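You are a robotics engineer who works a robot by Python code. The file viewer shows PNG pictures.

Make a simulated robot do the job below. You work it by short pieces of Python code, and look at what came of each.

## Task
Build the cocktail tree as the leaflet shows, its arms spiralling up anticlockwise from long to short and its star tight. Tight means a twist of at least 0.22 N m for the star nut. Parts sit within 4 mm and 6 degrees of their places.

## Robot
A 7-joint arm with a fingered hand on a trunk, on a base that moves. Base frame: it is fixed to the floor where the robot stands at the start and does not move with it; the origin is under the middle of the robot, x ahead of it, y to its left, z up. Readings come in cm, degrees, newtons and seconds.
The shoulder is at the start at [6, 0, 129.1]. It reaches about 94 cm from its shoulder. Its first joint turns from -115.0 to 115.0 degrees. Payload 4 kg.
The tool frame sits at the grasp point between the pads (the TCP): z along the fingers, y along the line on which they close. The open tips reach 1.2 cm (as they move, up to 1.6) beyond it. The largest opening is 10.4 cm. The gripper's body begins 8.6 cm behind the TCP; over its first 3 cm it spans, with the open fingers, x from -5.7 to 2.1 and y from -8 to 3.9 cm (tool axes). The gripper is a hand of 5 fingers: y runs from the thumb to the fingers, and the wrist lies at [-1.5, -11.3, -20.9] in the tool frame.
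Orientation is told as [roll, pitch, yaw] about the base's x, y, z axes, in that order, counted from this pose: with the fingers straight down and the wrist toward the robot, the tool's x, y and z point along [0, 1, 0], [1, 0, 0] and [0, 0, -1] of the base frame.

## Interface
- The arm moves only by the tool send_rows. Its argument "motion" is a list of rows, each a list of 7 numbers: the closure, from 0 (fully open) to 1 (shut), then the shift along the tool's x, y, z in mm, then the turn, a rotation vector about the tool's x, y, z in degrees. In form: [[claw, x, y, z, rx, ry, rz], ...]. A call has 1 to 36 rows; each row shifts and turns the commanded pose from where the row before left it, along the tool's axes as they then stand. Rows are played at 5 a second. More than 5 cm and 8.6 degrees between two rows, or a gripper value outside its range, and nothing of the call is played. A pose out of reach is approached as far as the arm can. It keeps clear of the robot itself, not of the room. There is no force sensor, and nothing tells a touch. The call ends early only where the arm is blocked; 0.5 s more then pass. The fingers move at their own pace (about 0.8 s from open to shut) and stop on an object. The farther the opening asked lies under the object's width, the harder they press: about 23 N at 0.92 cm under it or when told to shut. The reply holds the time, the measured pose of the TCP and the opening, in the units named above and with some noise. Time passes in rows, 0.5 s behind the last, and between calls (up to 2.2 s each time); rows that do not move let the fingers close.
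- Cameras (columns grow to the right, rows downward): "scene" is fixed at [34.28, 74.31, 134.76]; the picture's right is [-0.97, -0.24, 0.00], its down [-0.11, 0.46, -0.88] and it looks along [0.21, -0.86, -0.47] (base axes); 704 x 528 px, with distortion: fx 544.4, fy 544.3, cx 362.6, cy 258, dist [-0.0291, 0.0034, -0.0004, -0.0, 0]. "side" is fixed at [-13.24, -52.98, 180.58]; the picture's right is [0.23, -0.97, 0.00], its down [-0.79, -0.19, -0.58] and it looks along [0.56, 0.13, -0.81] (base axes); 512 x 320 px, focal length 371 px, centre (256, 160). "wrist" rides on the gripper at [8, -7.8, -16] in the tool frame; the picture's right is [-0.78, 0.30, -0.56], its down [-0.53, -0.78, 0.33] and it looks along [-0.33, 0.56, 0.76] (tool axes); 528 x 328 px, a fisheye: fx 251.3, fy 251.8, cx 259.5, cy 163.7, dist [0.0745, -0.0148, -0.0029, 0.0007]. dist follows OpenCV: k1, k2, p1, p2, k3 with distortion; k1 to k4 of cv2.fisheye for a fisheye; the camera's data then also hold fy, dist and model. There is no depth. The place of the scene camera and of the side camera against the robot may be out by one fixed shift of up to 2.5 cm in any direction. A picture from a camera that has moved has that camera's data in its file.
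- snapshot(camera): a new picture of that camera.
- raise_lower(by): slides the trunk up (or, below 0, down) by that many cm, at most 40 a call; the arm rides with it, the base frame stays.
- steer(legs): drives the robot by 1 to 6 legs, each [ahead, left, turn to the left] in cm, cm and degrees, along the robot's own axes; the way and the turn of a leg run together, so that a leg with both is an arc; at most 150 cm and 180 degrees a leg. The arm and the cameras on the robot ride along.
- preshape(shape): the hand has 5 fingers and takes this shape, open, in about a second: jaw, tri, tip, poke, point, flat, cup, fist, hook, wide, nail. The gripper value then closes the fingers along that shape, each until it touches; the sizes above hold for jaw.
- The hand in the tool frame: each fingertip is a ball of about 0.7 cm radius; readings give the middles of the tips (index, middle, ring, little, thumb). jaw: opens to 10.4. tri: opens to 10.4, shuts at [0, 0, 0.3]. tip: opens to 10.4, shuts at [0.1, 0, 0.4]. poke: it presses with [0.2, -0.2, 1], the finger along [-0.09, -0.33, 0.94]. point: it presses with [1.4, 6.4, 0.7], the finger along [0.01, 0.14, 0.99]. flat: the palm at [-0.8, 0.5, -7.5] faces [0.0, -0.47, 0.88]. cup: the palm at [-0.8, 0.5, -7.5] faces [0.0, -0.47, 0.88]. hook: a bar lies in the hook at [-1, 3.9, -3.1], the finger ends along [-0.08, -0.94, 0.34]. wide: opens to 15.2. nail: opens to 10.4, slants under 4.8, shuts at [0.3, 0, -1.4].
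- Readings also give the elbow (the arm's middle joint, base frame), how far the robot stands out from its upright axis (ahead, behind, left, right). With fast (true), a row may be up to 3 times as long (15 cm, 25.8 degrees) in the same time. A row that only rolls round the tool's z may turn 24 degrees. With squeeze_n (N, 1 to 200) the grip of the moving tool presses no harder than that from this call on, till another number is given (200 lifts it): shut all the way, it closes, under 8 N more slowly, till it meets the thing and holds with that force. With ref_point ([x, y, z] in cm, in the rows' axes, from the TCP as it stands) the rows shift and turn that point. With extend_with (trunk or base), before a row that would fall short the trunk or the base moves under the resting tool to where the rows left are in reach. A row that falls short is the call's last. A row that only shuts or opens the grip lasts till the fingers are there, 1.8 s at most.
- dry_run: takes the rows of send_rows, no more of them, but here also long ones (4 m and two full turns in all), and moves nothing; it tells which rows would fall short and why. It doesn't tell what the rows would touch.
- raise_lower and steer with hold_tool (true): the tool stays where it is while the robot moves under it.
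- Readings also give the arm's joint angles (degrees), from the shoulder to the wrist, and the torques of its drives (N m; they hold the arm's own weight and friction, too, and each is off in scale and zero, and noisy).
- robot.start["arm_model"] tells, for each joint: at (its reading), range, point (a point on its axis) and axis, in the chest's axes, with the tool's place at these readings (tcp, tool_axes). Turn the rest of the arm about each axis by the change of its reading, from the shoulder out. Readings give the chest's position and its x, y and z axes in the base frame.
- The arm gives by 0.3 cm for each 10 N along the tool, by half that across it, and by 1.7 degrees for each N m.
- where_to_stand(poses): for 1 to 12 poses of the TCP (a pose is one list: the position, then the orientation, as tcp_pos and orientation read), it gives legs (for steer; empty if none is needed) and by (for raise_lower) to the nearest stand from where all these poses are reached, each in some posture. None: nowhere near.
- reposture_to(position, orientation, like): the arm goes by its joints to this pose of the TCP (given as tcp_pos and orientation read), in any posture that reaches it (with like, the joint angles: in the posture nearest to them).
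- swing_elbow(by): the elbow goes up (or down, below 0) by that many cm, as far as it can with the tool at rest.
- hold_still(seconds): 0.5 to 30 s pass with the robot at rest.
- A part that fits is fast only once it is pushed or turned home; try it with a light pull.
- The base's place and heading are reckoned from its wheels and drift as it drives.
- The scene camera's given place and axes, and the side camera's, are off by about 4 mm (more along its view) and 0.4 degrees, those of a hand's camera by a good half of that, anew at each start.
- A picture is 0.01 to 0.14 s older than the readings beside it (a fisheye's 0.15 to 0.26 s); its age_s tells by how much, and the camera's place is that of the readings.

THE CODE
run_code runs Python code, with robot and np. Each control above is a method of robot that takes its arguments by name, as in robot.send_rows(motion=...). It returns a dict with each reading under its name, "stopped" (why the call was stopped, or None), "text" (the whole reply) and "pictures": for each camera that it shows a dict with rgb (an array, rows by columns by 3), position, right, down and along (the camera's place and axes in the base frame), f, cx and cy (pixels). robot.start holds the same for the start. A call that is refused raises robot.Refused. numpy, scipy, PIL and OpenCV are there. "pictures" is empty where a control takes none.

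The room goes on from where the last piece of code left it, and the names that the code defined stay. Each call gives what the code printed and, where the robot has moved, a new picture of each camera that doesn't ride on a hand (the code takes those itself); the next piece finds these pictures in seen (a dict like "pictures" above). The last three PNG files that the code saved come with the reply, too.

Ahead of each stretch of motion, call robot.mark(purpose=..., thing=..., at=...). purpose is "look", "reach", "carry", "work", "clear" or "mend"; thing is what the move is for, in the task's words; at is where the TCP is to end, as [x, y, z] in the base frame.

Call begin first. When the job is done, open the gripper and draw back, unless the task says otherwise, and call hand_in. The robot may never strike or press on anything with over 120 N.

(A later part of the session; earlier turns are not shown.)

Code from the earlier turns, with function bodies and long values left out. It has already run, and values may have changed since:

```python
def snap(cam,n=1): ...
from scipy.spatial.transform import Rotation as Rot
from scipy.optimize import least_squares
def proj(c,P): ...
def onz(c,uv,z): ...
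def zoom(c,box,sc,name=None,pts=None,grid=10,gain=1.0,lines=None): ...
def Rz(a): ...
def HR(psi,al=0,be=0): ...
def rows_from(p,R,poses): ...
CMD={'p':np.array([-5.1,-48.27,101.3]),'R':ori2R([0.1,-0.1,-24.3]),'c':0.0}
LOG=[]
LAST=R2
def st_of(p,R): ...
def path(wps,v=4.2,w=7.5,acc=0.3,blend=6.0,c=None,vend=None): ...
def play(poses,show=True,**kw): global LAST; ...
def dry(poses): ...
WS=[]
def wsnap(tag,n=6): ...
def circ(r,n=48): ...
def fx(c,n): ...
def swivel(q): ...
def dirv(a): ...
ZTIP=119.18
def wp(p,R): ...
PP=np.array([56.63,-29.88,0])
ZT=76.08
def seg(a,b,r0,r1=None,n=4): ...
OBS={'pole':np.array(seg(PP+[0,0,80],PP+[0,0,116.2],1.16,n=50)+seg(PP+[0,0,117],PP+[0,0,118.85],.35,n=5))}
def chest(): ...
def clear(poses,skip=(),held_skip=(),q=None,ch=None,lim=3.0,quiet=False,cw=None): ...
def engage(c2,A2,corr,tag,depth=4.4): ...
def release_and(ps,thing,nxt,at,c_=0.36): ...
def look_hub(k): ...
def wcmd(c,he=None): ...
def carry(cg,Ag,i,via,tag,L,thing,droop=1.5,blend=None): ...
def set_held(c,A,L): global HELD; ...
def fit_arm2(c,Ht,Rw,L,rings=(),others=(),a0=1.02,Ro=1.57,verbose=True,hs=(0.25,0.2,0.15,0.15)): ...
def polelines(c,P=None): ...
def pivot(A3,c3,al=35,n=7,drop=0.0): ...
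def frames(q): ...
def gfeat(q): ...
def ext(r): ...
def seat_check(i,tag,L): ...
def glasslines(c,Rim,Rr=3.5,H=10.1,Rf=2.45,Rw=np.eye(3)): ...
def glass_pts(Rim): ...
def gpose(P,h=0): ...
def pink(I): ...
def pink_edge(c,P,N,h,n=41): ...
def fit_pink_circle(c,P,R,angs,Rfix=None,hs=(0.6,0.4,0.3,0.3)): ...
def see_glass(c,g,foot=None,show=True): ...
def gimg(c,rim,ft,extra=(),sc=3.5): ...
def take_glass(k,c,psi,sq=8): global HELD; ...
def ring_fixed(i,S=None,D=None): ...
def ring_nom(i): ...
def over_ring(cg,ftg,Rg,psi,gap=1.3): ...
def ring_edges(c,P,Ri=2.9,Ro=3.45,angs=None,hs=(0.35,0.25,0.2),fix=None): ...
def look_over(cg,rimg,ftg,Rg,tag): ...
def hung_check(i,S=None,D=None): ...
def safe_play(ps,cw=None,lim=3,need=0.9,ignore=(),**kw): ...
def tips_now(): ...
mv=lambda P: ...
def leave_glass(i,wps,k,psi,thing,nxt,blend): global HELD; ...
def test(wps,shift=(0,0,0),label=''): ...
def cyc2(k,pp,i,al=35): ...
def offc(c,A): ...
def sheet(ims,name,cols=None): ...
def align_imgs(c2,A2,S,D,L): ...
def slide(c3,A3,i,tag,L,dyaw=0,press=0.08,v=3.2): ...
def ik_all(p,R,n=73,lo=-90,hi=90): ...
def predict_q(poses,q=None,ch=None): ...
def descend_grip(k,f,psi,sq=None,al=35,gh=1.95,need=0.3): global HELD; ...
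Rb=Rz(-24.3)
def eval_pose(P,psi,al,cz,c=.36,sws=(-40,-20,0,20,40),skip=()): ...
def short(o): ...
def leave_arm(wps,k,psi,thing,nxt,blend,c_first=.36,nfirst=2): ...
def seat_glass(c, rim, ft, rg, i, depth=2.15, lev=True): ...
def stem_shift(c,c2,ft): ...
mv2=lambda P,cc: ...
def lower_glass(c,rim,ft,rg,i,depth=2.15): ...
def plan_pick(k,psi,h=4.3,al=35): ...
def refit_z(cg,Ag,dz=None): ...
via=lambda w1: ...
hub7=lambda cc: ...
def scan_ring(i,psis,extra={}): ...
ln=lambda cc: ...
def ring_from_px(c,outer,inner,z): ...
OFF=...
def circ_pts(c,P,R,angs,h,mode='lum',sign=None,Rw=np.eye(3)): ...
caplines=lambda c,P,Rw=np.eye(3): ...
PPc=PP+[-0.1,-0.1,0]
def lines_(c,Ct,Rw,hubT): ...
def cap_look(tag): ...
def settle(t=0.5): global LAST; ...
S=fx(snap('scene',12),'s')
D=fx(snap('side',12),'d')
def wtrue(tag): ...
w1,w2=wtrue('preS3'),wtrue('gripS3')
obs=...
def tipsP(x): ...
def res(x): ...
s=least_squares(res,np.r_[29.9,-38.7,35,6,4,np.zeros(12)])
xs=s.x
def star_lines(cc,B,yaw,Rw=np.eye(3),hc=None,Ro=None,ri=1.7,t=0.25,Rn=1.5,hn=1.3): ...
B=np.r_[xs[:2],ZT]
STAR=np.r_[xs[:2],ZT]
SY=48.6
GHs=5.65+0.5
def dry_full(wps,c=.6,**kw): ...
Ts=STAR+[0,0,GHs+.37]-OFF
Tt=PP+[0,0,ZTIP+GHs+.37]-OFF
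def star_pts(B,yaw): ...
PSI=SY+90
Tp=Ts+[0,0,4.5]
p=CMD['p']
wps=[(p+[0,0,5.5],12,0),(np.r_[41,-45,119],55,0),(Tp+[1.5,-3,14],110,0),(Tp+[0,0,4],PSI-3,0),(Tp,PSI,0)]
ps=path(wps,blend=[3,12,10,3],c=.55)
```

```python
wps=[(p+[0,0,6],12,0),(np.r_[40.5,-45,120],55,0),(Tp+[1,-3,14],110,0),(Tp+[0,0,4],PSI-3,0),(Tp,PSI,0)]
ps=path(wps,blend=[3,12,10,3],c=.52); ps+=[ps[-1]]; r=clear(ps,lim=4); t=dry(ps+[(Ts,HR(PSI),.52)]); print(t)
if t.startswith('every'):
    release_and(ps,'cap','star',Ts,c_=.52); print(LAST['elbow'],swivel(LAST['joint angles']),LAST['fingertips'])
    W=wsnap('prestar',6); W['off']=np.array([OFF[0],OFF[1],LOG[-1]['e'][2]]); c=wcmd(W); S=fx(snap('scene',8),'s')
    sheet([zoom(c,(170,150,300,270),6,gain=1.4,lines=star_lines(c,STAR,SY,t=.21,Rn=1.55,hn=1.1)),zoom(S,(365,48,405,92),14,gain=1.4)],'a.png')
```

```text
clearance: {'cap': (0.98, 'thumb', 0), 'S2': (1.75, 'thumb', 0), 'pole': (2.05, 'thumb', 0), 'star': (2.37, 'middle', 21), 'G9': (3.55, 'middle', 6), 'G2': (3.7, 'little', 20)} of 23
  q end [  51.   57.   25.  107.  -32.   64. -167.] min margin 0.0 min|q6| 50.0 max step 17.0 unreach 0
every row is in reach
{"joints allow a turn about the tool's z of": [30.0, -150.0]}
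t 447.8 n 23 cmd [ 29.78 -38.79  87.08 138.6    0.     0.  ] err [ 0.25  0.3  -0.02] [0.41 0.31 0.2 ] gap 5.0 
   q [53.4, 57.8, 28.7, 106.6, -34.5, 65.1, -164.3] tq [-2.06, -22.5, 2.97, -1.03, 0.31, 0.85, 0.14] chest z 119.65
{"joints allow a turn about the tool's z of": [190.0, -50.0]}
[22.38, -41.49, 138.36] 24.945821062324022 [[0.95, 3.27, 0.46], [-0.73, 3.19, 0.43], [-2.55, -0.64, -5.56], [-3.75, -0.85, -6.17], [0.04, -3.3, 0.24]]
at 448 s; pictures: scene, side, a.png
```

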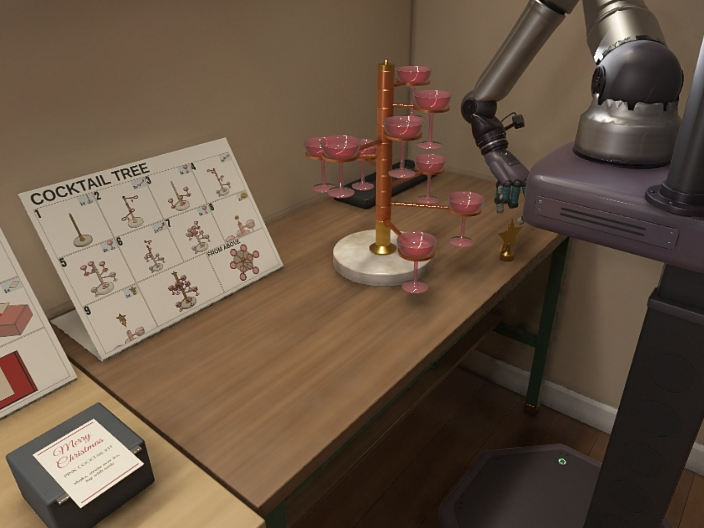

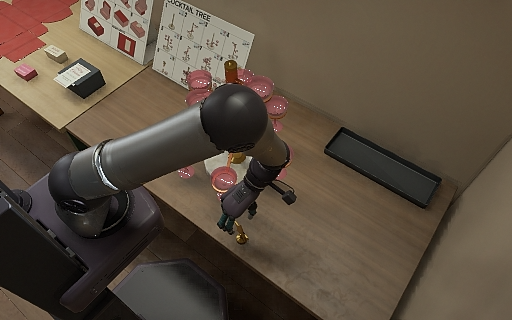

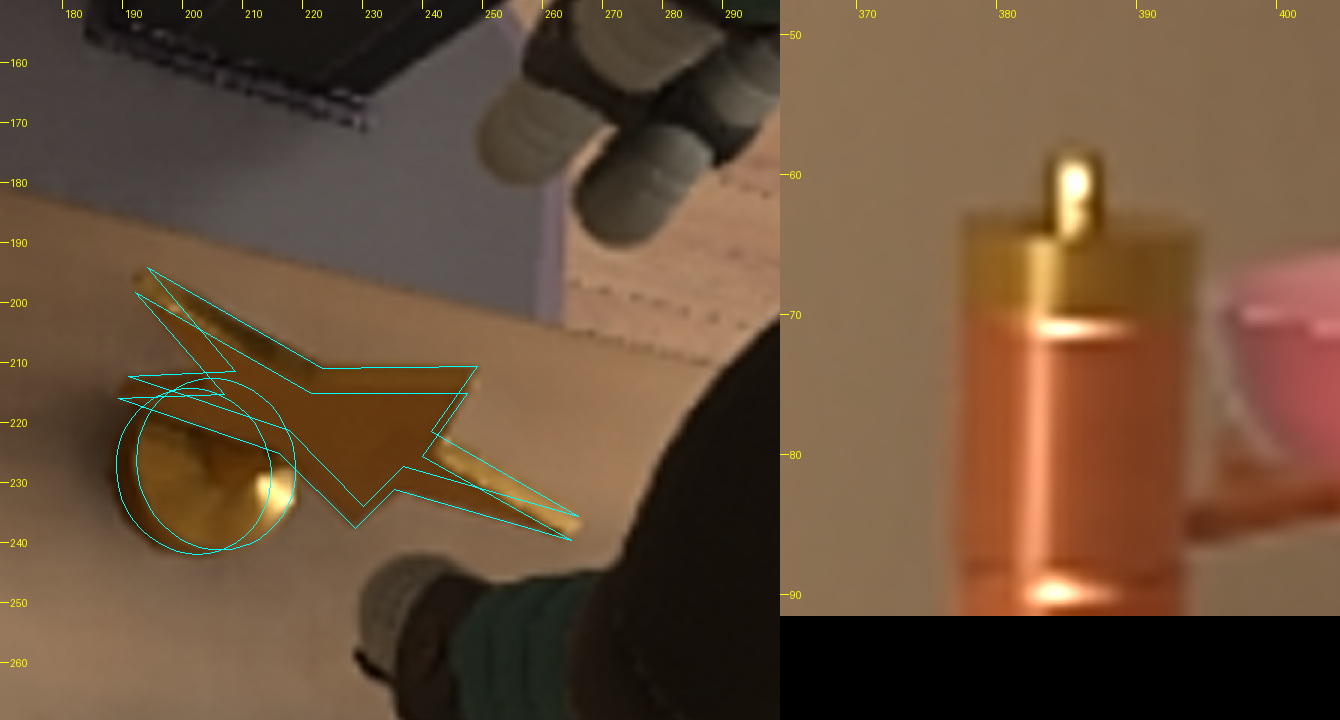

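```python
STAR=STAR+[-0.03,-0.07,0]; Ts=STAR+[0,0,GHs+.37]-OFF+0.05*dirv(PSI)
ps=path([(Ts+[0,0,2],PSI,0),(Ts,PSI,0)],v=1.6,blend=1,acc=0.45,c=.68); ps+=[ps[-1]]; play(ps)
W=wsnap('atstar',5); W['off']=np.array([OFF[0],OFF[1],LOG[-1]['e'][2]]); c=wcmd(W); print(LAST['fingertips'])
zoom(c,(190,160,320,280),6,'a.png',gain=1.5,lines=star_lines(c,STAR,SY,t=.21,Rn=1.55,hn=1.1));
```

```text
t 449.2 n 6 cmd [ 29.72 -38.83  82.58 138.6    0.     0.  ] err [0.25 0.5  0.05] [0.48 0.24 0.2 ] gap 3.25 
   q [51.5, 64.5, 26.0, 103.9, -37.1, 61.2, -163.0] tq [-2.3, -21.39, 2.44, -1.02, 0.16, 0.79, 0.11] chest z 119.65
{"joints allow a turn about the tool's z of": [180.0, -60.0]}
[[0.94, 2.42, 0.41], [-0.8, 2.39, 0.45], [-2.51, -0.69, -5.52], [-3.63, -0.86, -6.21], [0.01, -2.39, 0.25]]
at 449 s; pictures: scene, side, a.png
```

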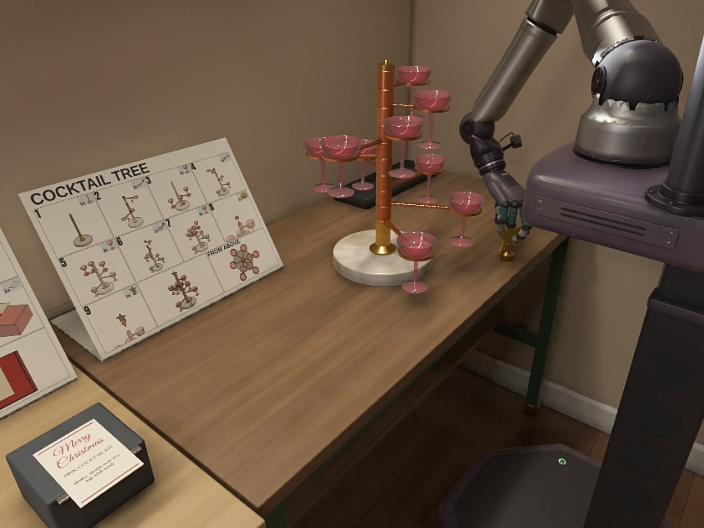

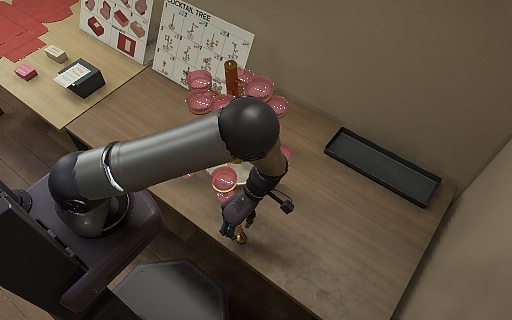

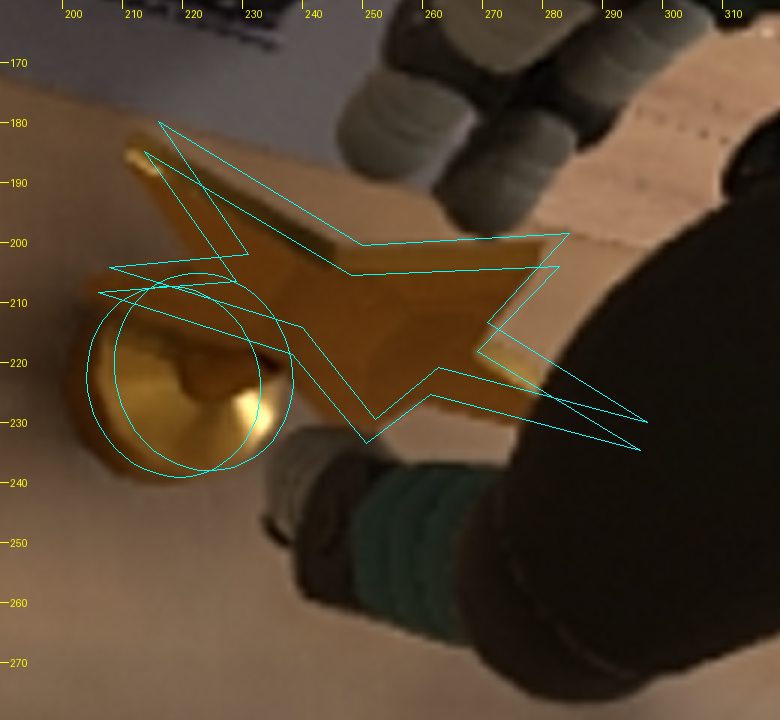

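```python
p=CMD['p']+[-0.02,-0.27,0]
play([(p,CMD['R'],0.78),(p,CMD['R'],0.85),(p,CMD['R'],1.0),(p,CMD['R'],1.0),(p,CMD['R'],1.0),(p,CMD['R'],1.0)],squeeze_n=200); print(LAST['fingertips'],ext(LAST)[0])
W=wsnap('gripstar',6); W['off']=np.array([OFF[0],OFF[1],LOG[-1]['e'][2]]); cg=wcmd(W)
Bs=np.r_[(cg['tp']-0.05*dirv(PSI))[:2],ZT]
sheet([zoom(cg,(195,165,305,265),7,gain=1.7),zoom(cg,(195,165,305,265),7,gain=1.7,lines=star_lines(cg,Bs,SY,t=.21,Rn=1.55,hn=1.1))],'a.png')
```

```text
t 452.6 n 6 cmd [ 29.7  -39.1   82.58 138.6    0.     0.  ] err [ 0.21  0.56 -0.05] [0.41 0.31 0.2 ] gap 0.14 
   q [51.7, 64.6, 25.8, 103.6, -37.2, 61.3, -163.2] tq [-2.42, -22.12, 2.22, -0.73, 0.29, 0.91, 0.14] chest z 119.65
{"joints allow a turn about the tool's z of": [190.0, -60.0]}
[[0.73, 0.35, 0.29], [-0.91, 0.46, 0.33], [-2.47, -0.52, -6.52], [-3.66, -0.61, -6.96], [0.0, -0.91, 0.28]] [-1.2   1.04  5.24 -0.37 -0.7  -0.06]
at 453 s; pictures: scene, side, a.png
```

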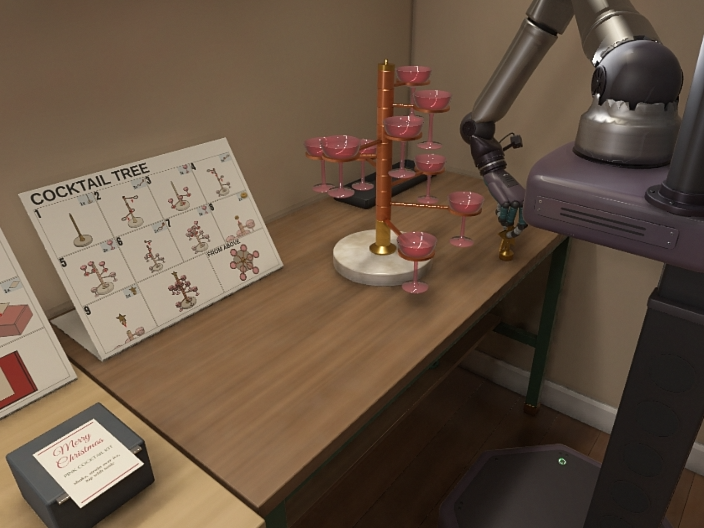

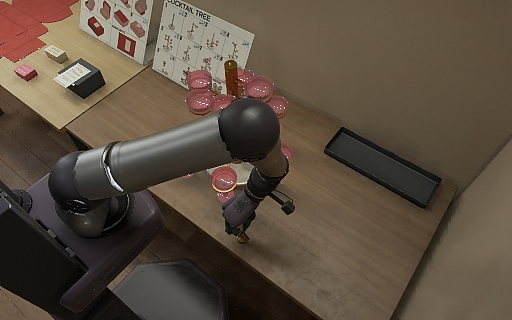

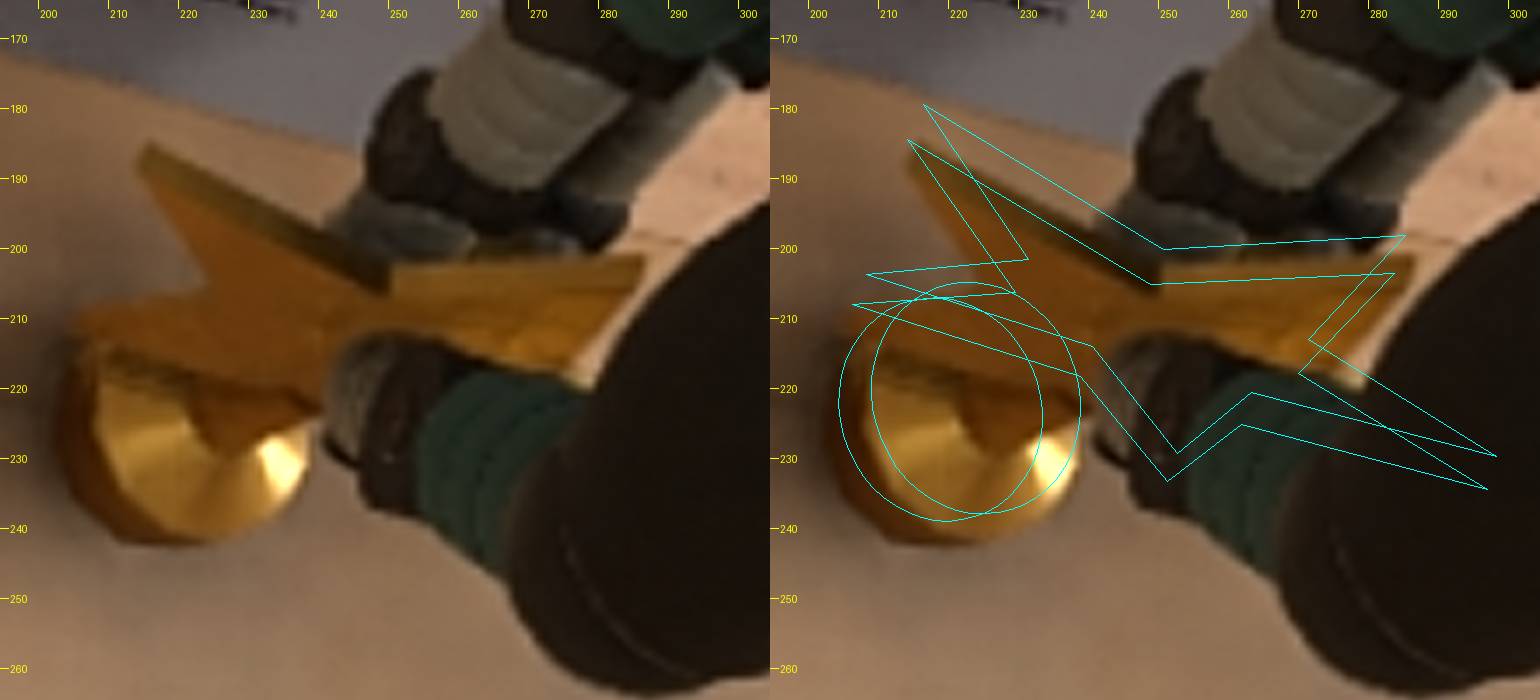

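```python
SM=dict(hc=5.65,Ro=4.16,ri=1.7,t=0.19,Rn=1.6,hn=1.1)
def spt(k,face,m=SM):   # vertex k (0 top, clockwise toward +e), face +1/-1 ; star frame: x along e, y normal
    a=np.radians(36*k); r=m['Ro'] if k%2==0 else m['ri']; return np.array([r*np.sin(a),face*m['t'],m['hc']+r*np.cos(a)])
def fit_star(c,B,Rw,pts,bot,top,zprior=0.05,free=False,tprior=5):
    def mk(x):
        m=dict(SM)
        if free: m.update(hc=x[6],Ro=x[7],t=x[8],Rn=x[9],hn=x[10],ri=x[11])
        return B+x[:3],Rot.from_rotvec(np.radians(x[3:6])).as_matrix()@Rw,m
    def res(x):
        P,R,m=mk(x); r=[(proj(c,P+R@spt(k,f_,m))[0]-u)/0.6 for k,f_,u in pts]
        for us,h in ((bot,0),(top,m['hn'])):
            C=proj(c,P+(circ(m['Rn'],360)+[0,0,h])@R.T); r.append([np.linalg.norm(C-u,axis=1).min()/0.4 for u in us])
        r.append([x[2]/zprior]); r.append(x[3:5]/tprior)
        if free: r.append((x[6:]-[SM[k] for k in('hc','Ro','t','Rn','hn','ri')])/[.15,.1,.03,.08,.15,.1])
        return np.concatenate(r)
    s=least_squares(res,np.r_[np.zeros(6),[SM[k] for k in('hc','Ro','t','Rn','hn','ri')]] if free else np.zeros(6),loss='soft_l1'); P,R,m=mk(s.x)
    print('base',P,'ypr',Rot.from_matrix(R).as_euler('ZYX',degrees=True),'cost %.1f'%s.cost,{k:round(float(v),2) for k,v in m.items()} if free else ''); return P,R,m
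# star frame x = tool +x (psi+90), y = psi+180 (thumb side, facing the camera)
Rs=Rz(PSI+90)
pts_g=[(2,-1,(215.7,184.7)),(2,1,(213.5,188.5)),(1,-1,(250.8,202.2)),(1,1,(250.0,206.7)),(0,-1,(286.9,200.7)),(0,1,(286,205.3)),(4,1,(204.7,212.3))]
bot_g=[(202,224),(204.2,233.5),(211.5,241.7),(220,242.5)]; top_g=[(208,224),(211,233),(218,240.7),(229,241),(236,235)]
Bg,Rg_,m=fit_star(cg,Bs,Rs,pts_g,bot_g,top_g,free=True,tprior=1); SM.update(m)
slines=lambda cc,B,R:star_lines(cc,B,0,R,hc=SM['hc'],Ro=SM['Ro'],ri=SM['ri'],t=SM['t'],Rn=SM['Rn'],hn=SM['hn'])
zoom(cg,(195,165,305,265),7,'b.png',gain=1.7,lines=slines(cg,Bg,Rg_))
Bt=cg['tR'].T@(Bg-cg['tp']); Rt=cg['tR'].T@Rg_; print('nut bottom in tool frame',Bt,Rt.round(3))
Hs=star_pts(np.zeros(3),0); HELD=np.column_stack([Hs[:,:3]@Rt.T+Bt,Hs[:,3]]); OBS.pop('star',None)
PS2=70; R=HR(PS2); T=PPc+[0,0,ZTIP+1.1]-R@Bt-OFF; print(T)
p=CMD['p']; ps=path([(p+[0,-1,13],130,0),(np.r_[36,-44,116],85,0),(np.r_[47,-39,129],70,0),(T+[-1.5,-1.5,1.2],PS2,0),(T,PS2,0)],v=3.6,acc=0.2,blend=[8,12,8,2]); ps+=[ps[-1]]
r=clear(ps,cw=.95,lim=5); t=dry(ps); print(t)
```

```text
base [ 30.14 -39.24  76.09] ypr [-128.35   -0.94    1.69] cost 6.3 {'hc': 5.75, 'Ro': 4.18, 'ri': 1.89, 't': 0.18, 'Rn': 1.58, 'hn': 1.28}
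nut bottom in tool frame [ 0.04 -0.47  6.44] [[ 1.   -0.05 -0.01]
 [-0.05 -1.    0.03]
 [-0.02 -0.03 -1.  ]]
[ 56.61 -29.75 126.7 ]
clearance: {'table*': (0.51, 'held', 0), 'pole*': (1.13, 'held', 22), 'cap*': (2.12, 'held', 22), 'S2*': (3.1, 'held', 23), 'G2': (3.21, 'palm', 0), 'L2': (4.31, 'palm', 0), 'G9*': (4.65, 'held', 15)} of 24
  q end [ 46.  29.  51.  76.  15.  87. -94.] min margin 9.0 min|q6| 62.0 max step 6.0 unreach 0
every row is in reach
at 453 s; pictures: scene, side, b.png
```

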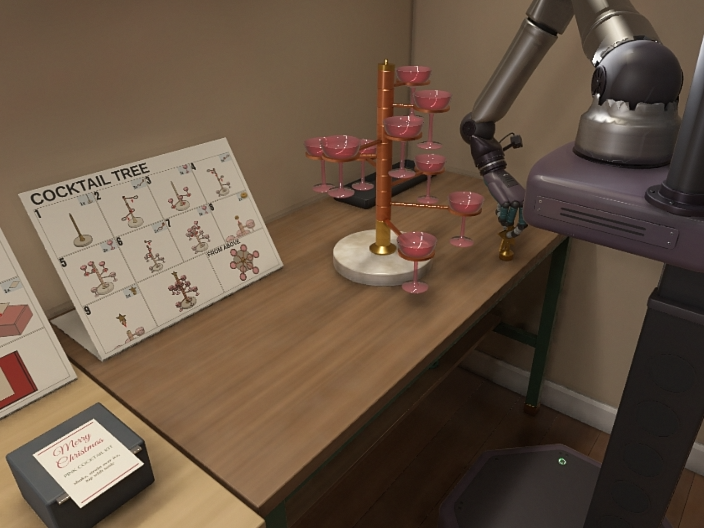

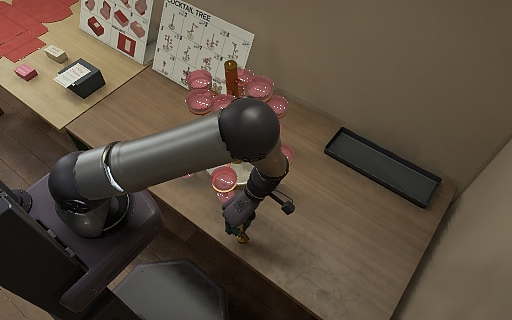

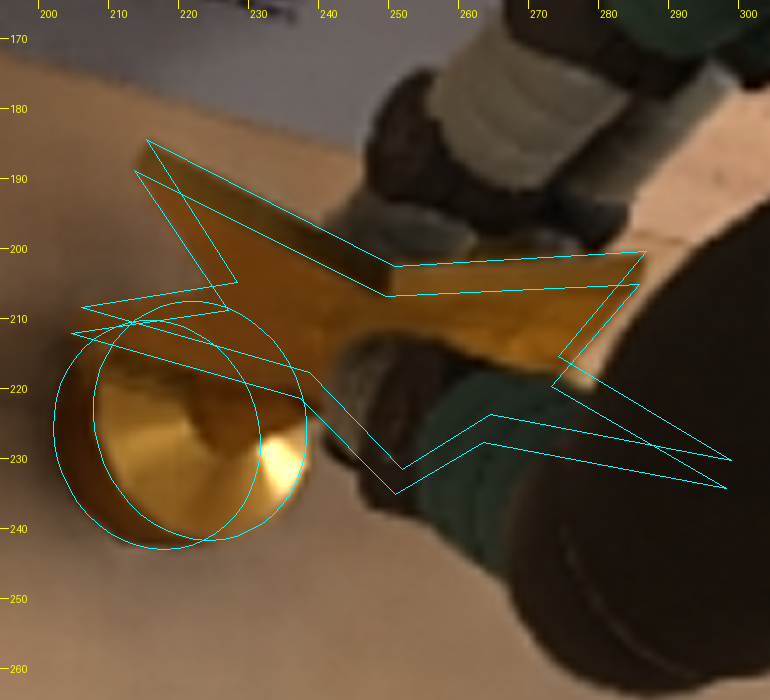

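```python
robot.mark(purpose='carry',thing='star',at=(T-[0,0,1.2]).round(1).tolist())
safe_play(ps,cw=.95,lim=1); print(LAST['fingertips'],LAST['elbow'],swivel(LAST['joint angles']))
def star_look(tag,B=None,R=None):
    W=wsnap(tag,8); W['off']=np.array([OFF[0],OFF[1],LOG[-1]['e'][2]]); c=wcmd(W); S=fx(snap('scene',12),'s'); D=fx(snap('side',8),'d')
    B=c['tp']+c['tR']@Bt if B is None else B; R=c['tR']@Rt if R is None else R
    tree=lambda cc:[proj(cc,np.r_[PPc[:2],z]+circ(r)) for z,r in ((118.1,1.68),(117.15,1.68),(113.75,1.57))]
    sheet([zoom(c,(175,165,305,275),6.5,gain=1.4),zoom(c,(175,165,305,275),6.5,gain=1.4,lines=slines(c,B,R)+tree(c))],'a.png')
    sheet([zoom(S,(355,0,417,80),10,gain=1.4),zoom(S,(355,0,417,80),10,gain=1.4,lines=slines(S,B,R)+tree(S)),zoom(D,(208,18,252,80),12.9,gain=1.3,lines=slines(D,B,R)+tree(D))],'b.png')
    return c,S,D,B,R
c,S,D,B1,R1=star_look('topstar')
```

```text
clearance: {'table*': (0.51, 'held', 0)} of 24
  q end [ 46.  29.  51.  76.  15.  87. -94.] min margin 9.0 min|q6| 62.0 max step 6.0 unreach 0
t 458.5 n 24 cmd [ 56.61 -29.75 126.7   70.     0.     0.  ] err [-0.05  0.02  0.06] [ 0.32 -0.01  0.1 ] gap 0.14 
   q [40.2, 25.5, 40.4, 76.2, 20.9, 88.5, -97.8] tq [-1.19, -18.2, 2.87, -5.83, 1.23, 0.25, 0.07] chest z 119.68
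{"joints allow a turn about the tool's z of": [220.0, -40.0]}
[[0.8, 0.36, 0.33], [-0.85, 0.36, 0.31], [-2.51, -0.39, -6.53], [-3.66, -0.61, -6.96], [-0.18, -0.89, 0.23]] [22.38, -25.81, 151.14] 18.82344697751588
at 458 s; pictures: scene, side, a.png, b.png
```

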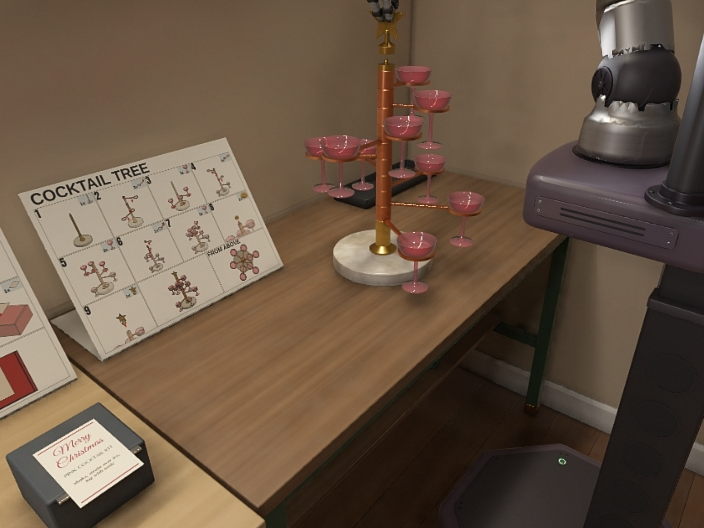

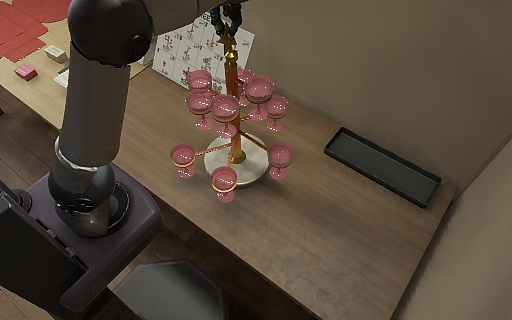

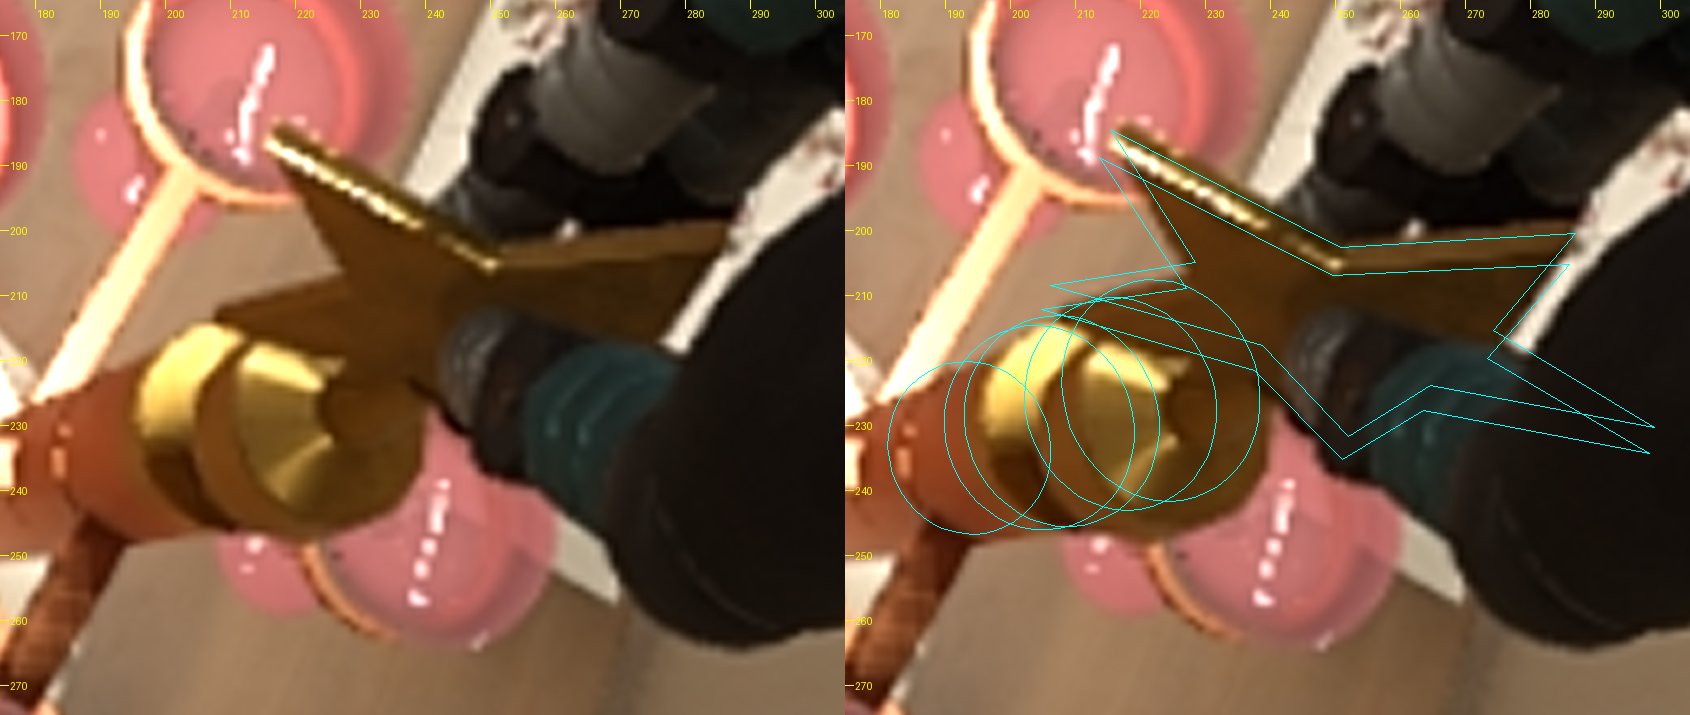

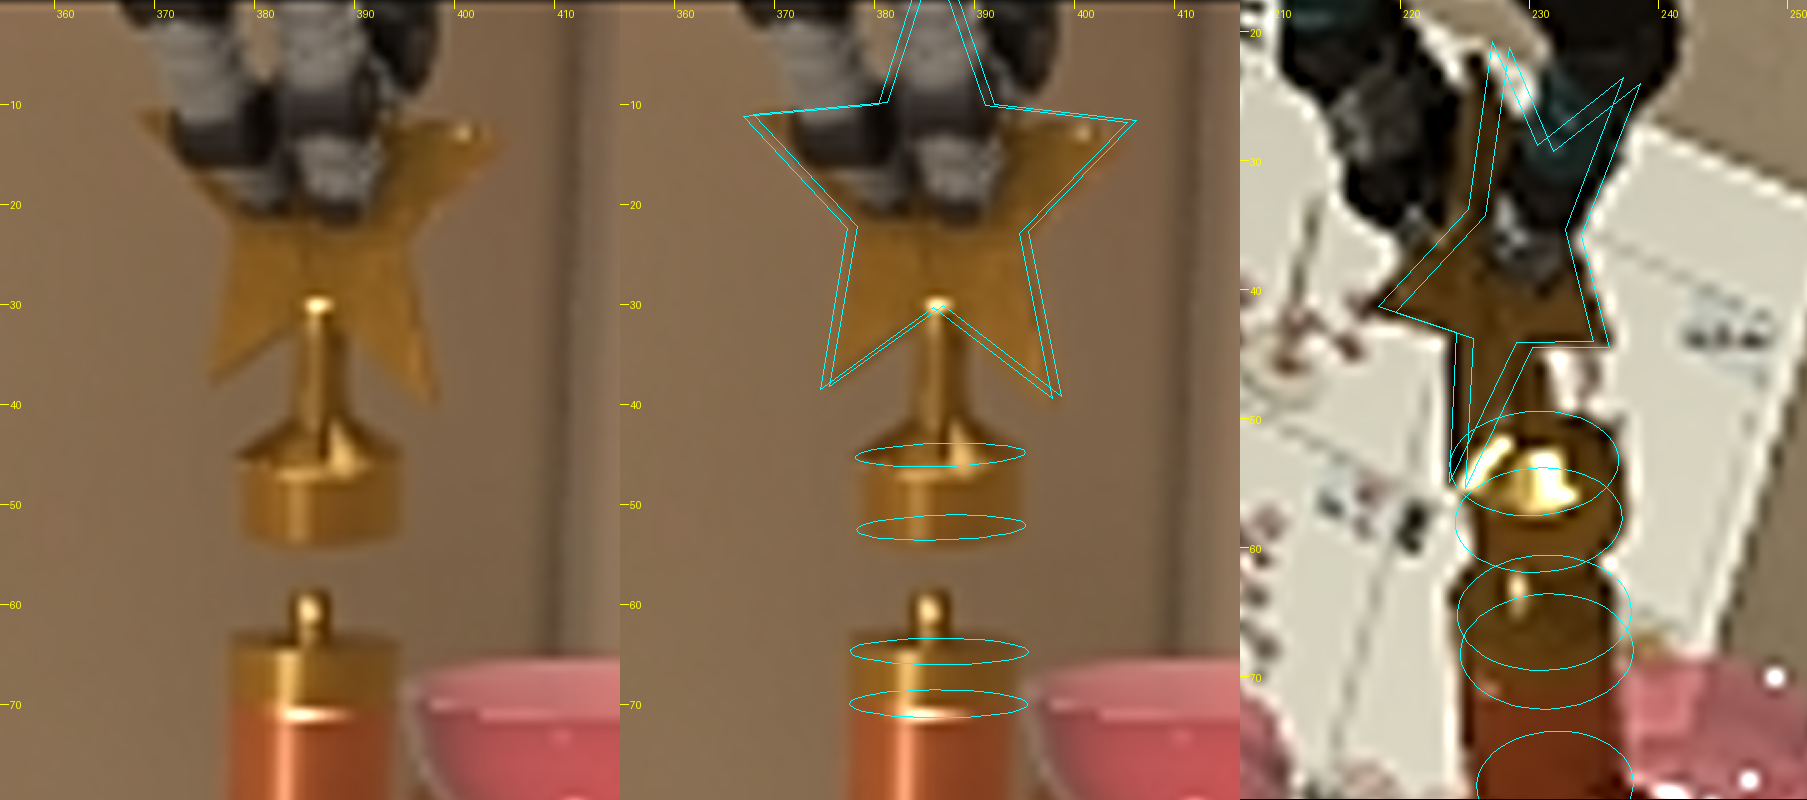

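```python
pts_=[(2,-1,(217.7,183.3)),(2,1,(215.3,187.3)),(1,-1,(251,201.7)),(1,1,(250.3,206)),(0,-1,(286.7,198.3)),(0,1,(286,203)),(4,-1,(207.8,211.7))]
bot_=[(204.2,228),(206.5,237),(213,244.5),(222,248)]; top_=[(210.7,227),(212.5,235),(218,243),(228,246),(237,240),(239.7,230)]
B2,R2_,_=fit_star(c,B1,R1,pts_,bot_,top_,zprior=0.08,tprior=20)
def circ_fit(c,us,z,r,P0):
    Pz=np.array([onz(c,np.array(u,float),z) for u in us]); s=least_squares(lambda x:np.hypot(*(Pz[:,:2]-x).T)-r,P0[:2]); print('circle',s.x,s.fun.round(2)); return np.r_[s.x,z]
capc=circ_fit(c,[(195.4,229),(197,222),(203,215.5),(197,236),(203,243.5),(208,214.2)],118.12,1.62,PPc)
print('nut-cap',B2-capc,'tilt',np.degrees(R2_[:2,2]))
tree=lambda cc,P:[proj(cc,np.r_[P[:2],z]+circ(r)) for z,r in ((118.12,1.65),(117.15,1.68),(113.75,1.57))]
sheet([zoom(c,(175,165,305,275),7,gain=1.6,lines=slines(c,B2,R2_)+tree(c,capc)),zoom(S,(355,0,417,80),9.6,gain=1.4,lines=slines(S,B2,R2_)+tree(S,capc))],'a.png')
zoom(D,(208,18,252,80),14,'b.png',gain=1.3,lines=slines(D,B2,R2_)+tree(D,capc));
```

```text
base [ 56.83 -30.4  120.23] ypr [159.99   1.51   4.7 ] cost 10.6 
circle [ 56.72 -30.01] [-0.   -0.01  0.02 -0.01  0.03  0.01]
nut-cap [ 0.11 -0.39  2.11] tilt [0.19 4.92]
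at 458 s; pictures: a.png, b.png
```

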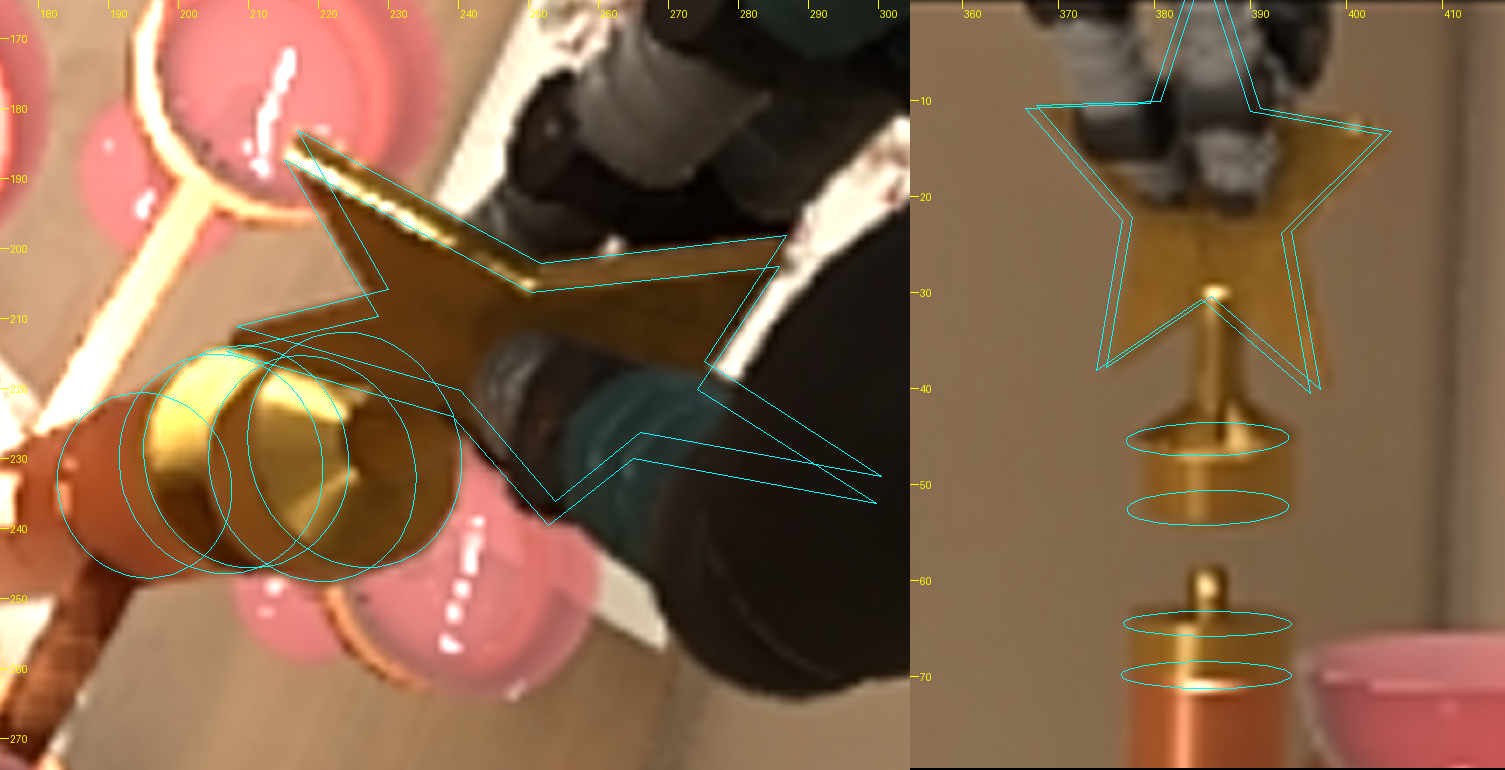

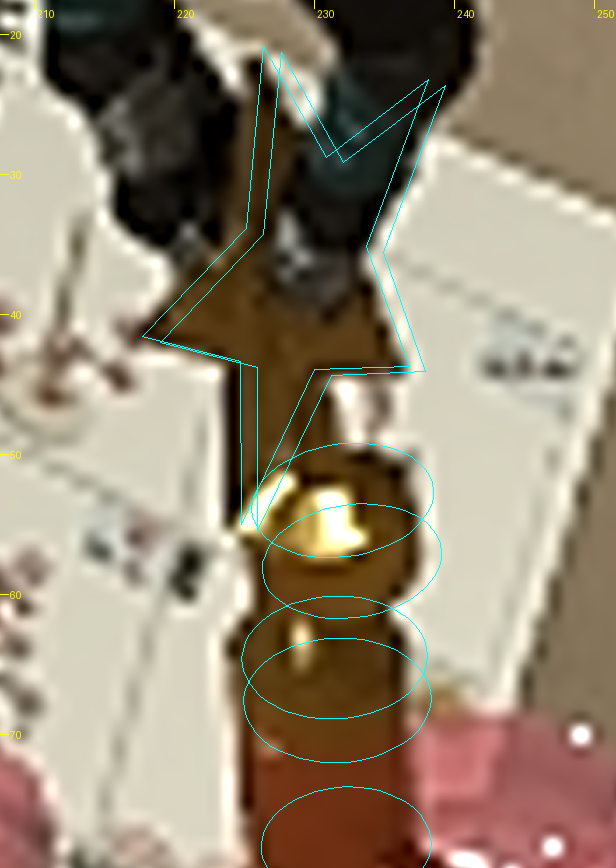

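```python
B2=B2+[-0.10,0.03,-0.02]
Bt=c['tR'].T@(B2-c['tp']); Rt=c['tR'].T@R2_; print(Bt)
dR=Rot.from_rotvec(np.cross(R2_[:,2],[0,0,1.])).as_matrix(); R=dR@CMD['R']
STUD=np.r_[capc[:2]+[0.03,0],ZTIP]
pT=STUD+[0,0,0.22]-R@Bt-c['off']
ps=path([wp(pT+[0,0,.4],R),wp(pT,R)],v=0.7,w=2.5,blend=.3,acc=0.5); ps+=[ps[-1]]*2; play(ps); print(LAST['fingertips'])
def star_look(tag):
    W=wsnap(tag,8); W['off']=np.array([OFF[0],OFF[1],LOG[-1]['e'][2]]); c=wcmd(W); S=fx(snap('scene',12),'s'); D=fx(snap('side',8),'d')
    B=c['tp']+c['tR']@Bt; R=c['tR']@Rt; print('nut',B)
    sheet([zoom(c,(180,170,300,265),7,gain=1.6),zoom(c,(180,170,300,265),7,gain=1.6,lines=slines(c,B,R)+tree(c,B))],'a.png')
    sheet([zoom(S,(362,5,412,80),11,gain=1.4),zoom(S,(362,5,412,80),11,gain=1.4,lines=slines(S,B,R)+tree(S,B)),zoom(D,(212,20,248,80),13.7,gain=1.3)],'b.png')
    return c,S,D,B,R
c,S,D,B1,R1=star_look('nearstar')
```

```text
[-0.28 -0.76  6.55]
t 459.9 n 7 cmd [ 56.61 -29.96 125.94  70.06   1.51  -4.69] err [ 0.07  0.02 -0.01] [0.36 0.07 0.08] gap 0.15 
   q [41.4, 28.3, 40.7, 75.8, 23.4, 89.5, -98.7] tq [-1.97, -19.24, 3.06, -6.07, 1.38, 0.06, 0.11] chest z 119.68
{"joints allow a turn about the tool's z of": [220.0, -40.0]}
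[[0.8, 0.36, 0.33], [-0.85, 0.36, 0.31], [-2.51, -0.39, -6.53], [-3.66, -0.61, -6.96], [-0.03, -0.93, 0.19]]
nut [ 56.75 -30.01 119.34]
at 460 s; pictures: scene, side, a.png, b.png
```

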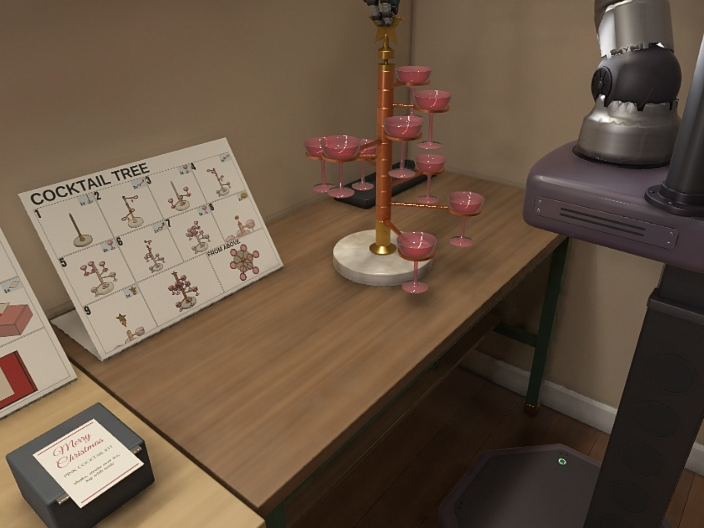

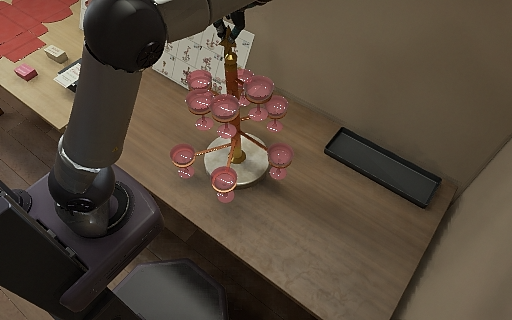

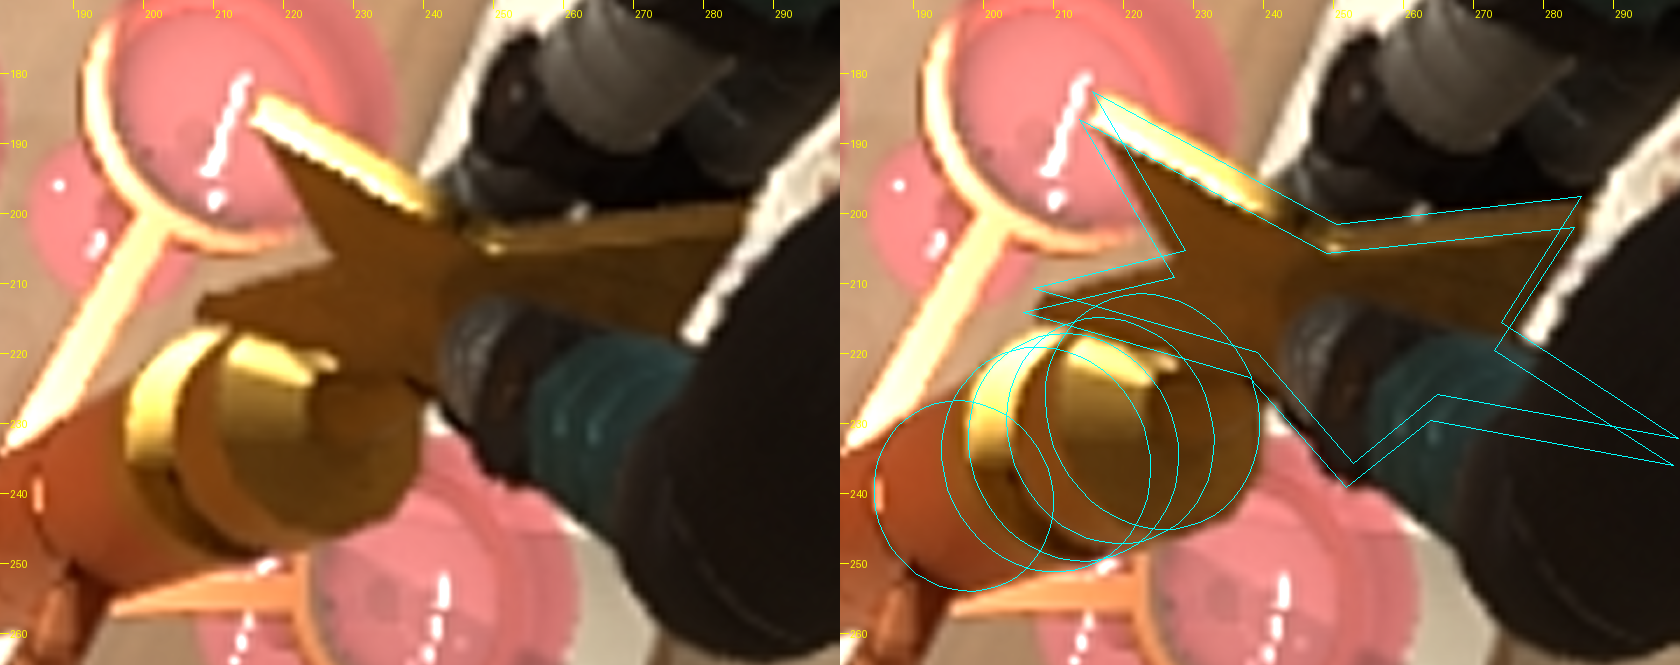

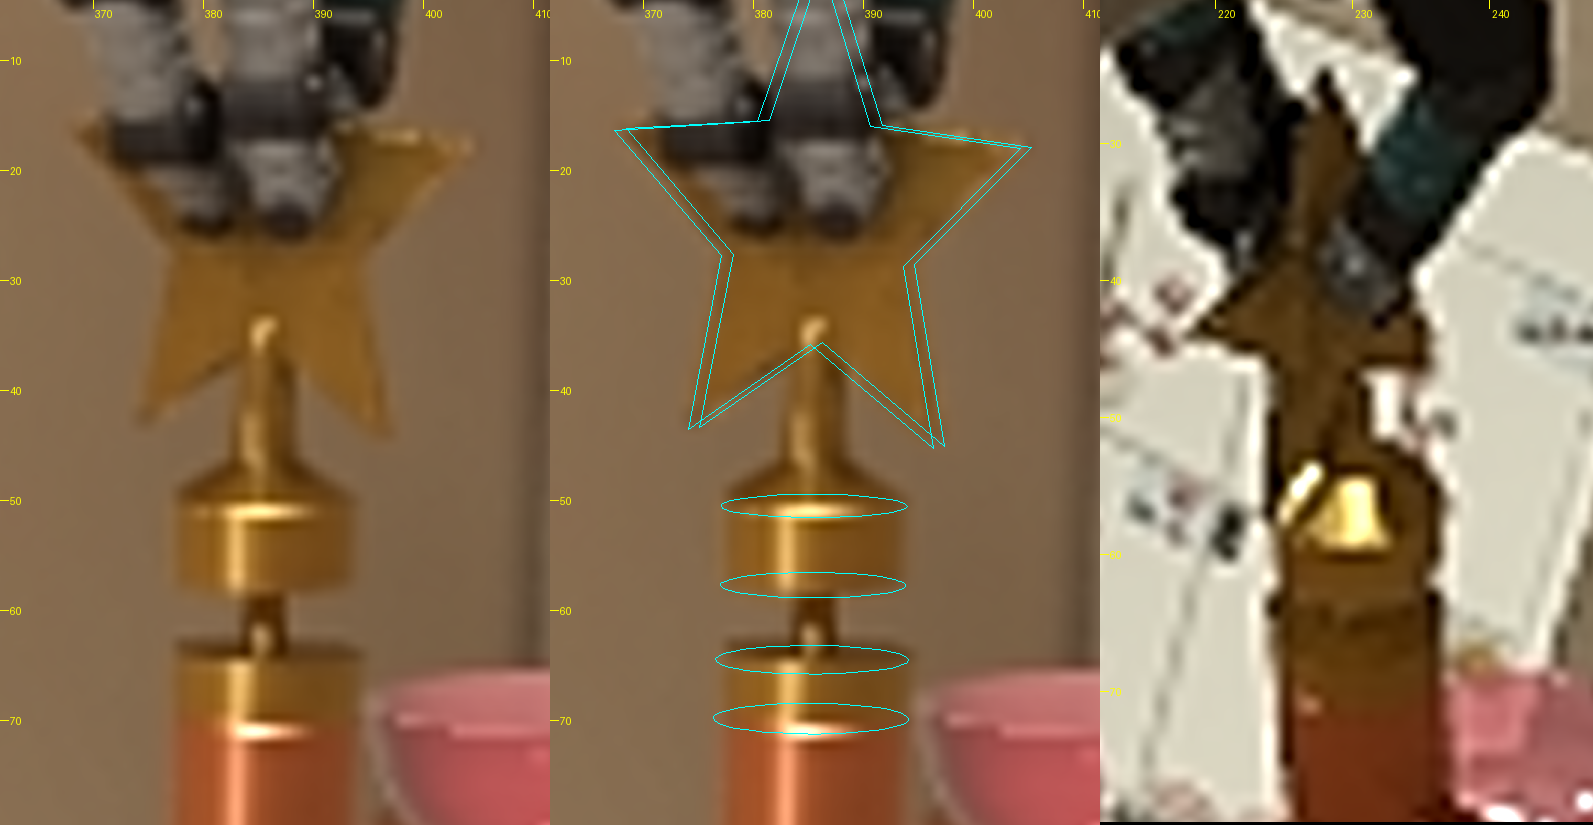

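```python
robot.mark(purpose='work',thing='star nut',at=(CMD['p']-[0,0,1.1]).round(1).tolist())
p=CMD['p']; play([(p-[0,0,dz],CMD['R'],1.0) for dz in (0.15,0.35,0.55,0.6,0.6)]); print(ext(LAST)[0],LAST['fingertips'])
c,S,D,B1,R1=star_look('touchstar')
```

```text
t 461.0 n 5 cmd [ 56.61 -29.96 125.34  70.06   1.51  -4.69] err [0.13 0.26 0.32] [ 0.38 -0.15  0.16] gap 0.17 
   q [41.4, 28.5, 40.6, 76.1, 23.4, 89.1, -99.0] tq [-2.99, -15.36, 1.97, -4.61, 0.21, 0.01, 0.12] chest z 119.69
{"joints allow a turn about the tool's z of": [220.0, -40.0]}
[-3.12  1.17  6.3  -0.13 -0.66 -0.39] [[0.8, 0.36, 0.33], [-0.85, 0.36, 0.31], [-2.51, -0.39, -6.53], [-3.66, -0.61, -6.96], [-0.03, -0.93, 0.19]]
nut [ 56.75 -30.01 119.07]
at 461 s; pictures: scene, side, a.png, b.png
```

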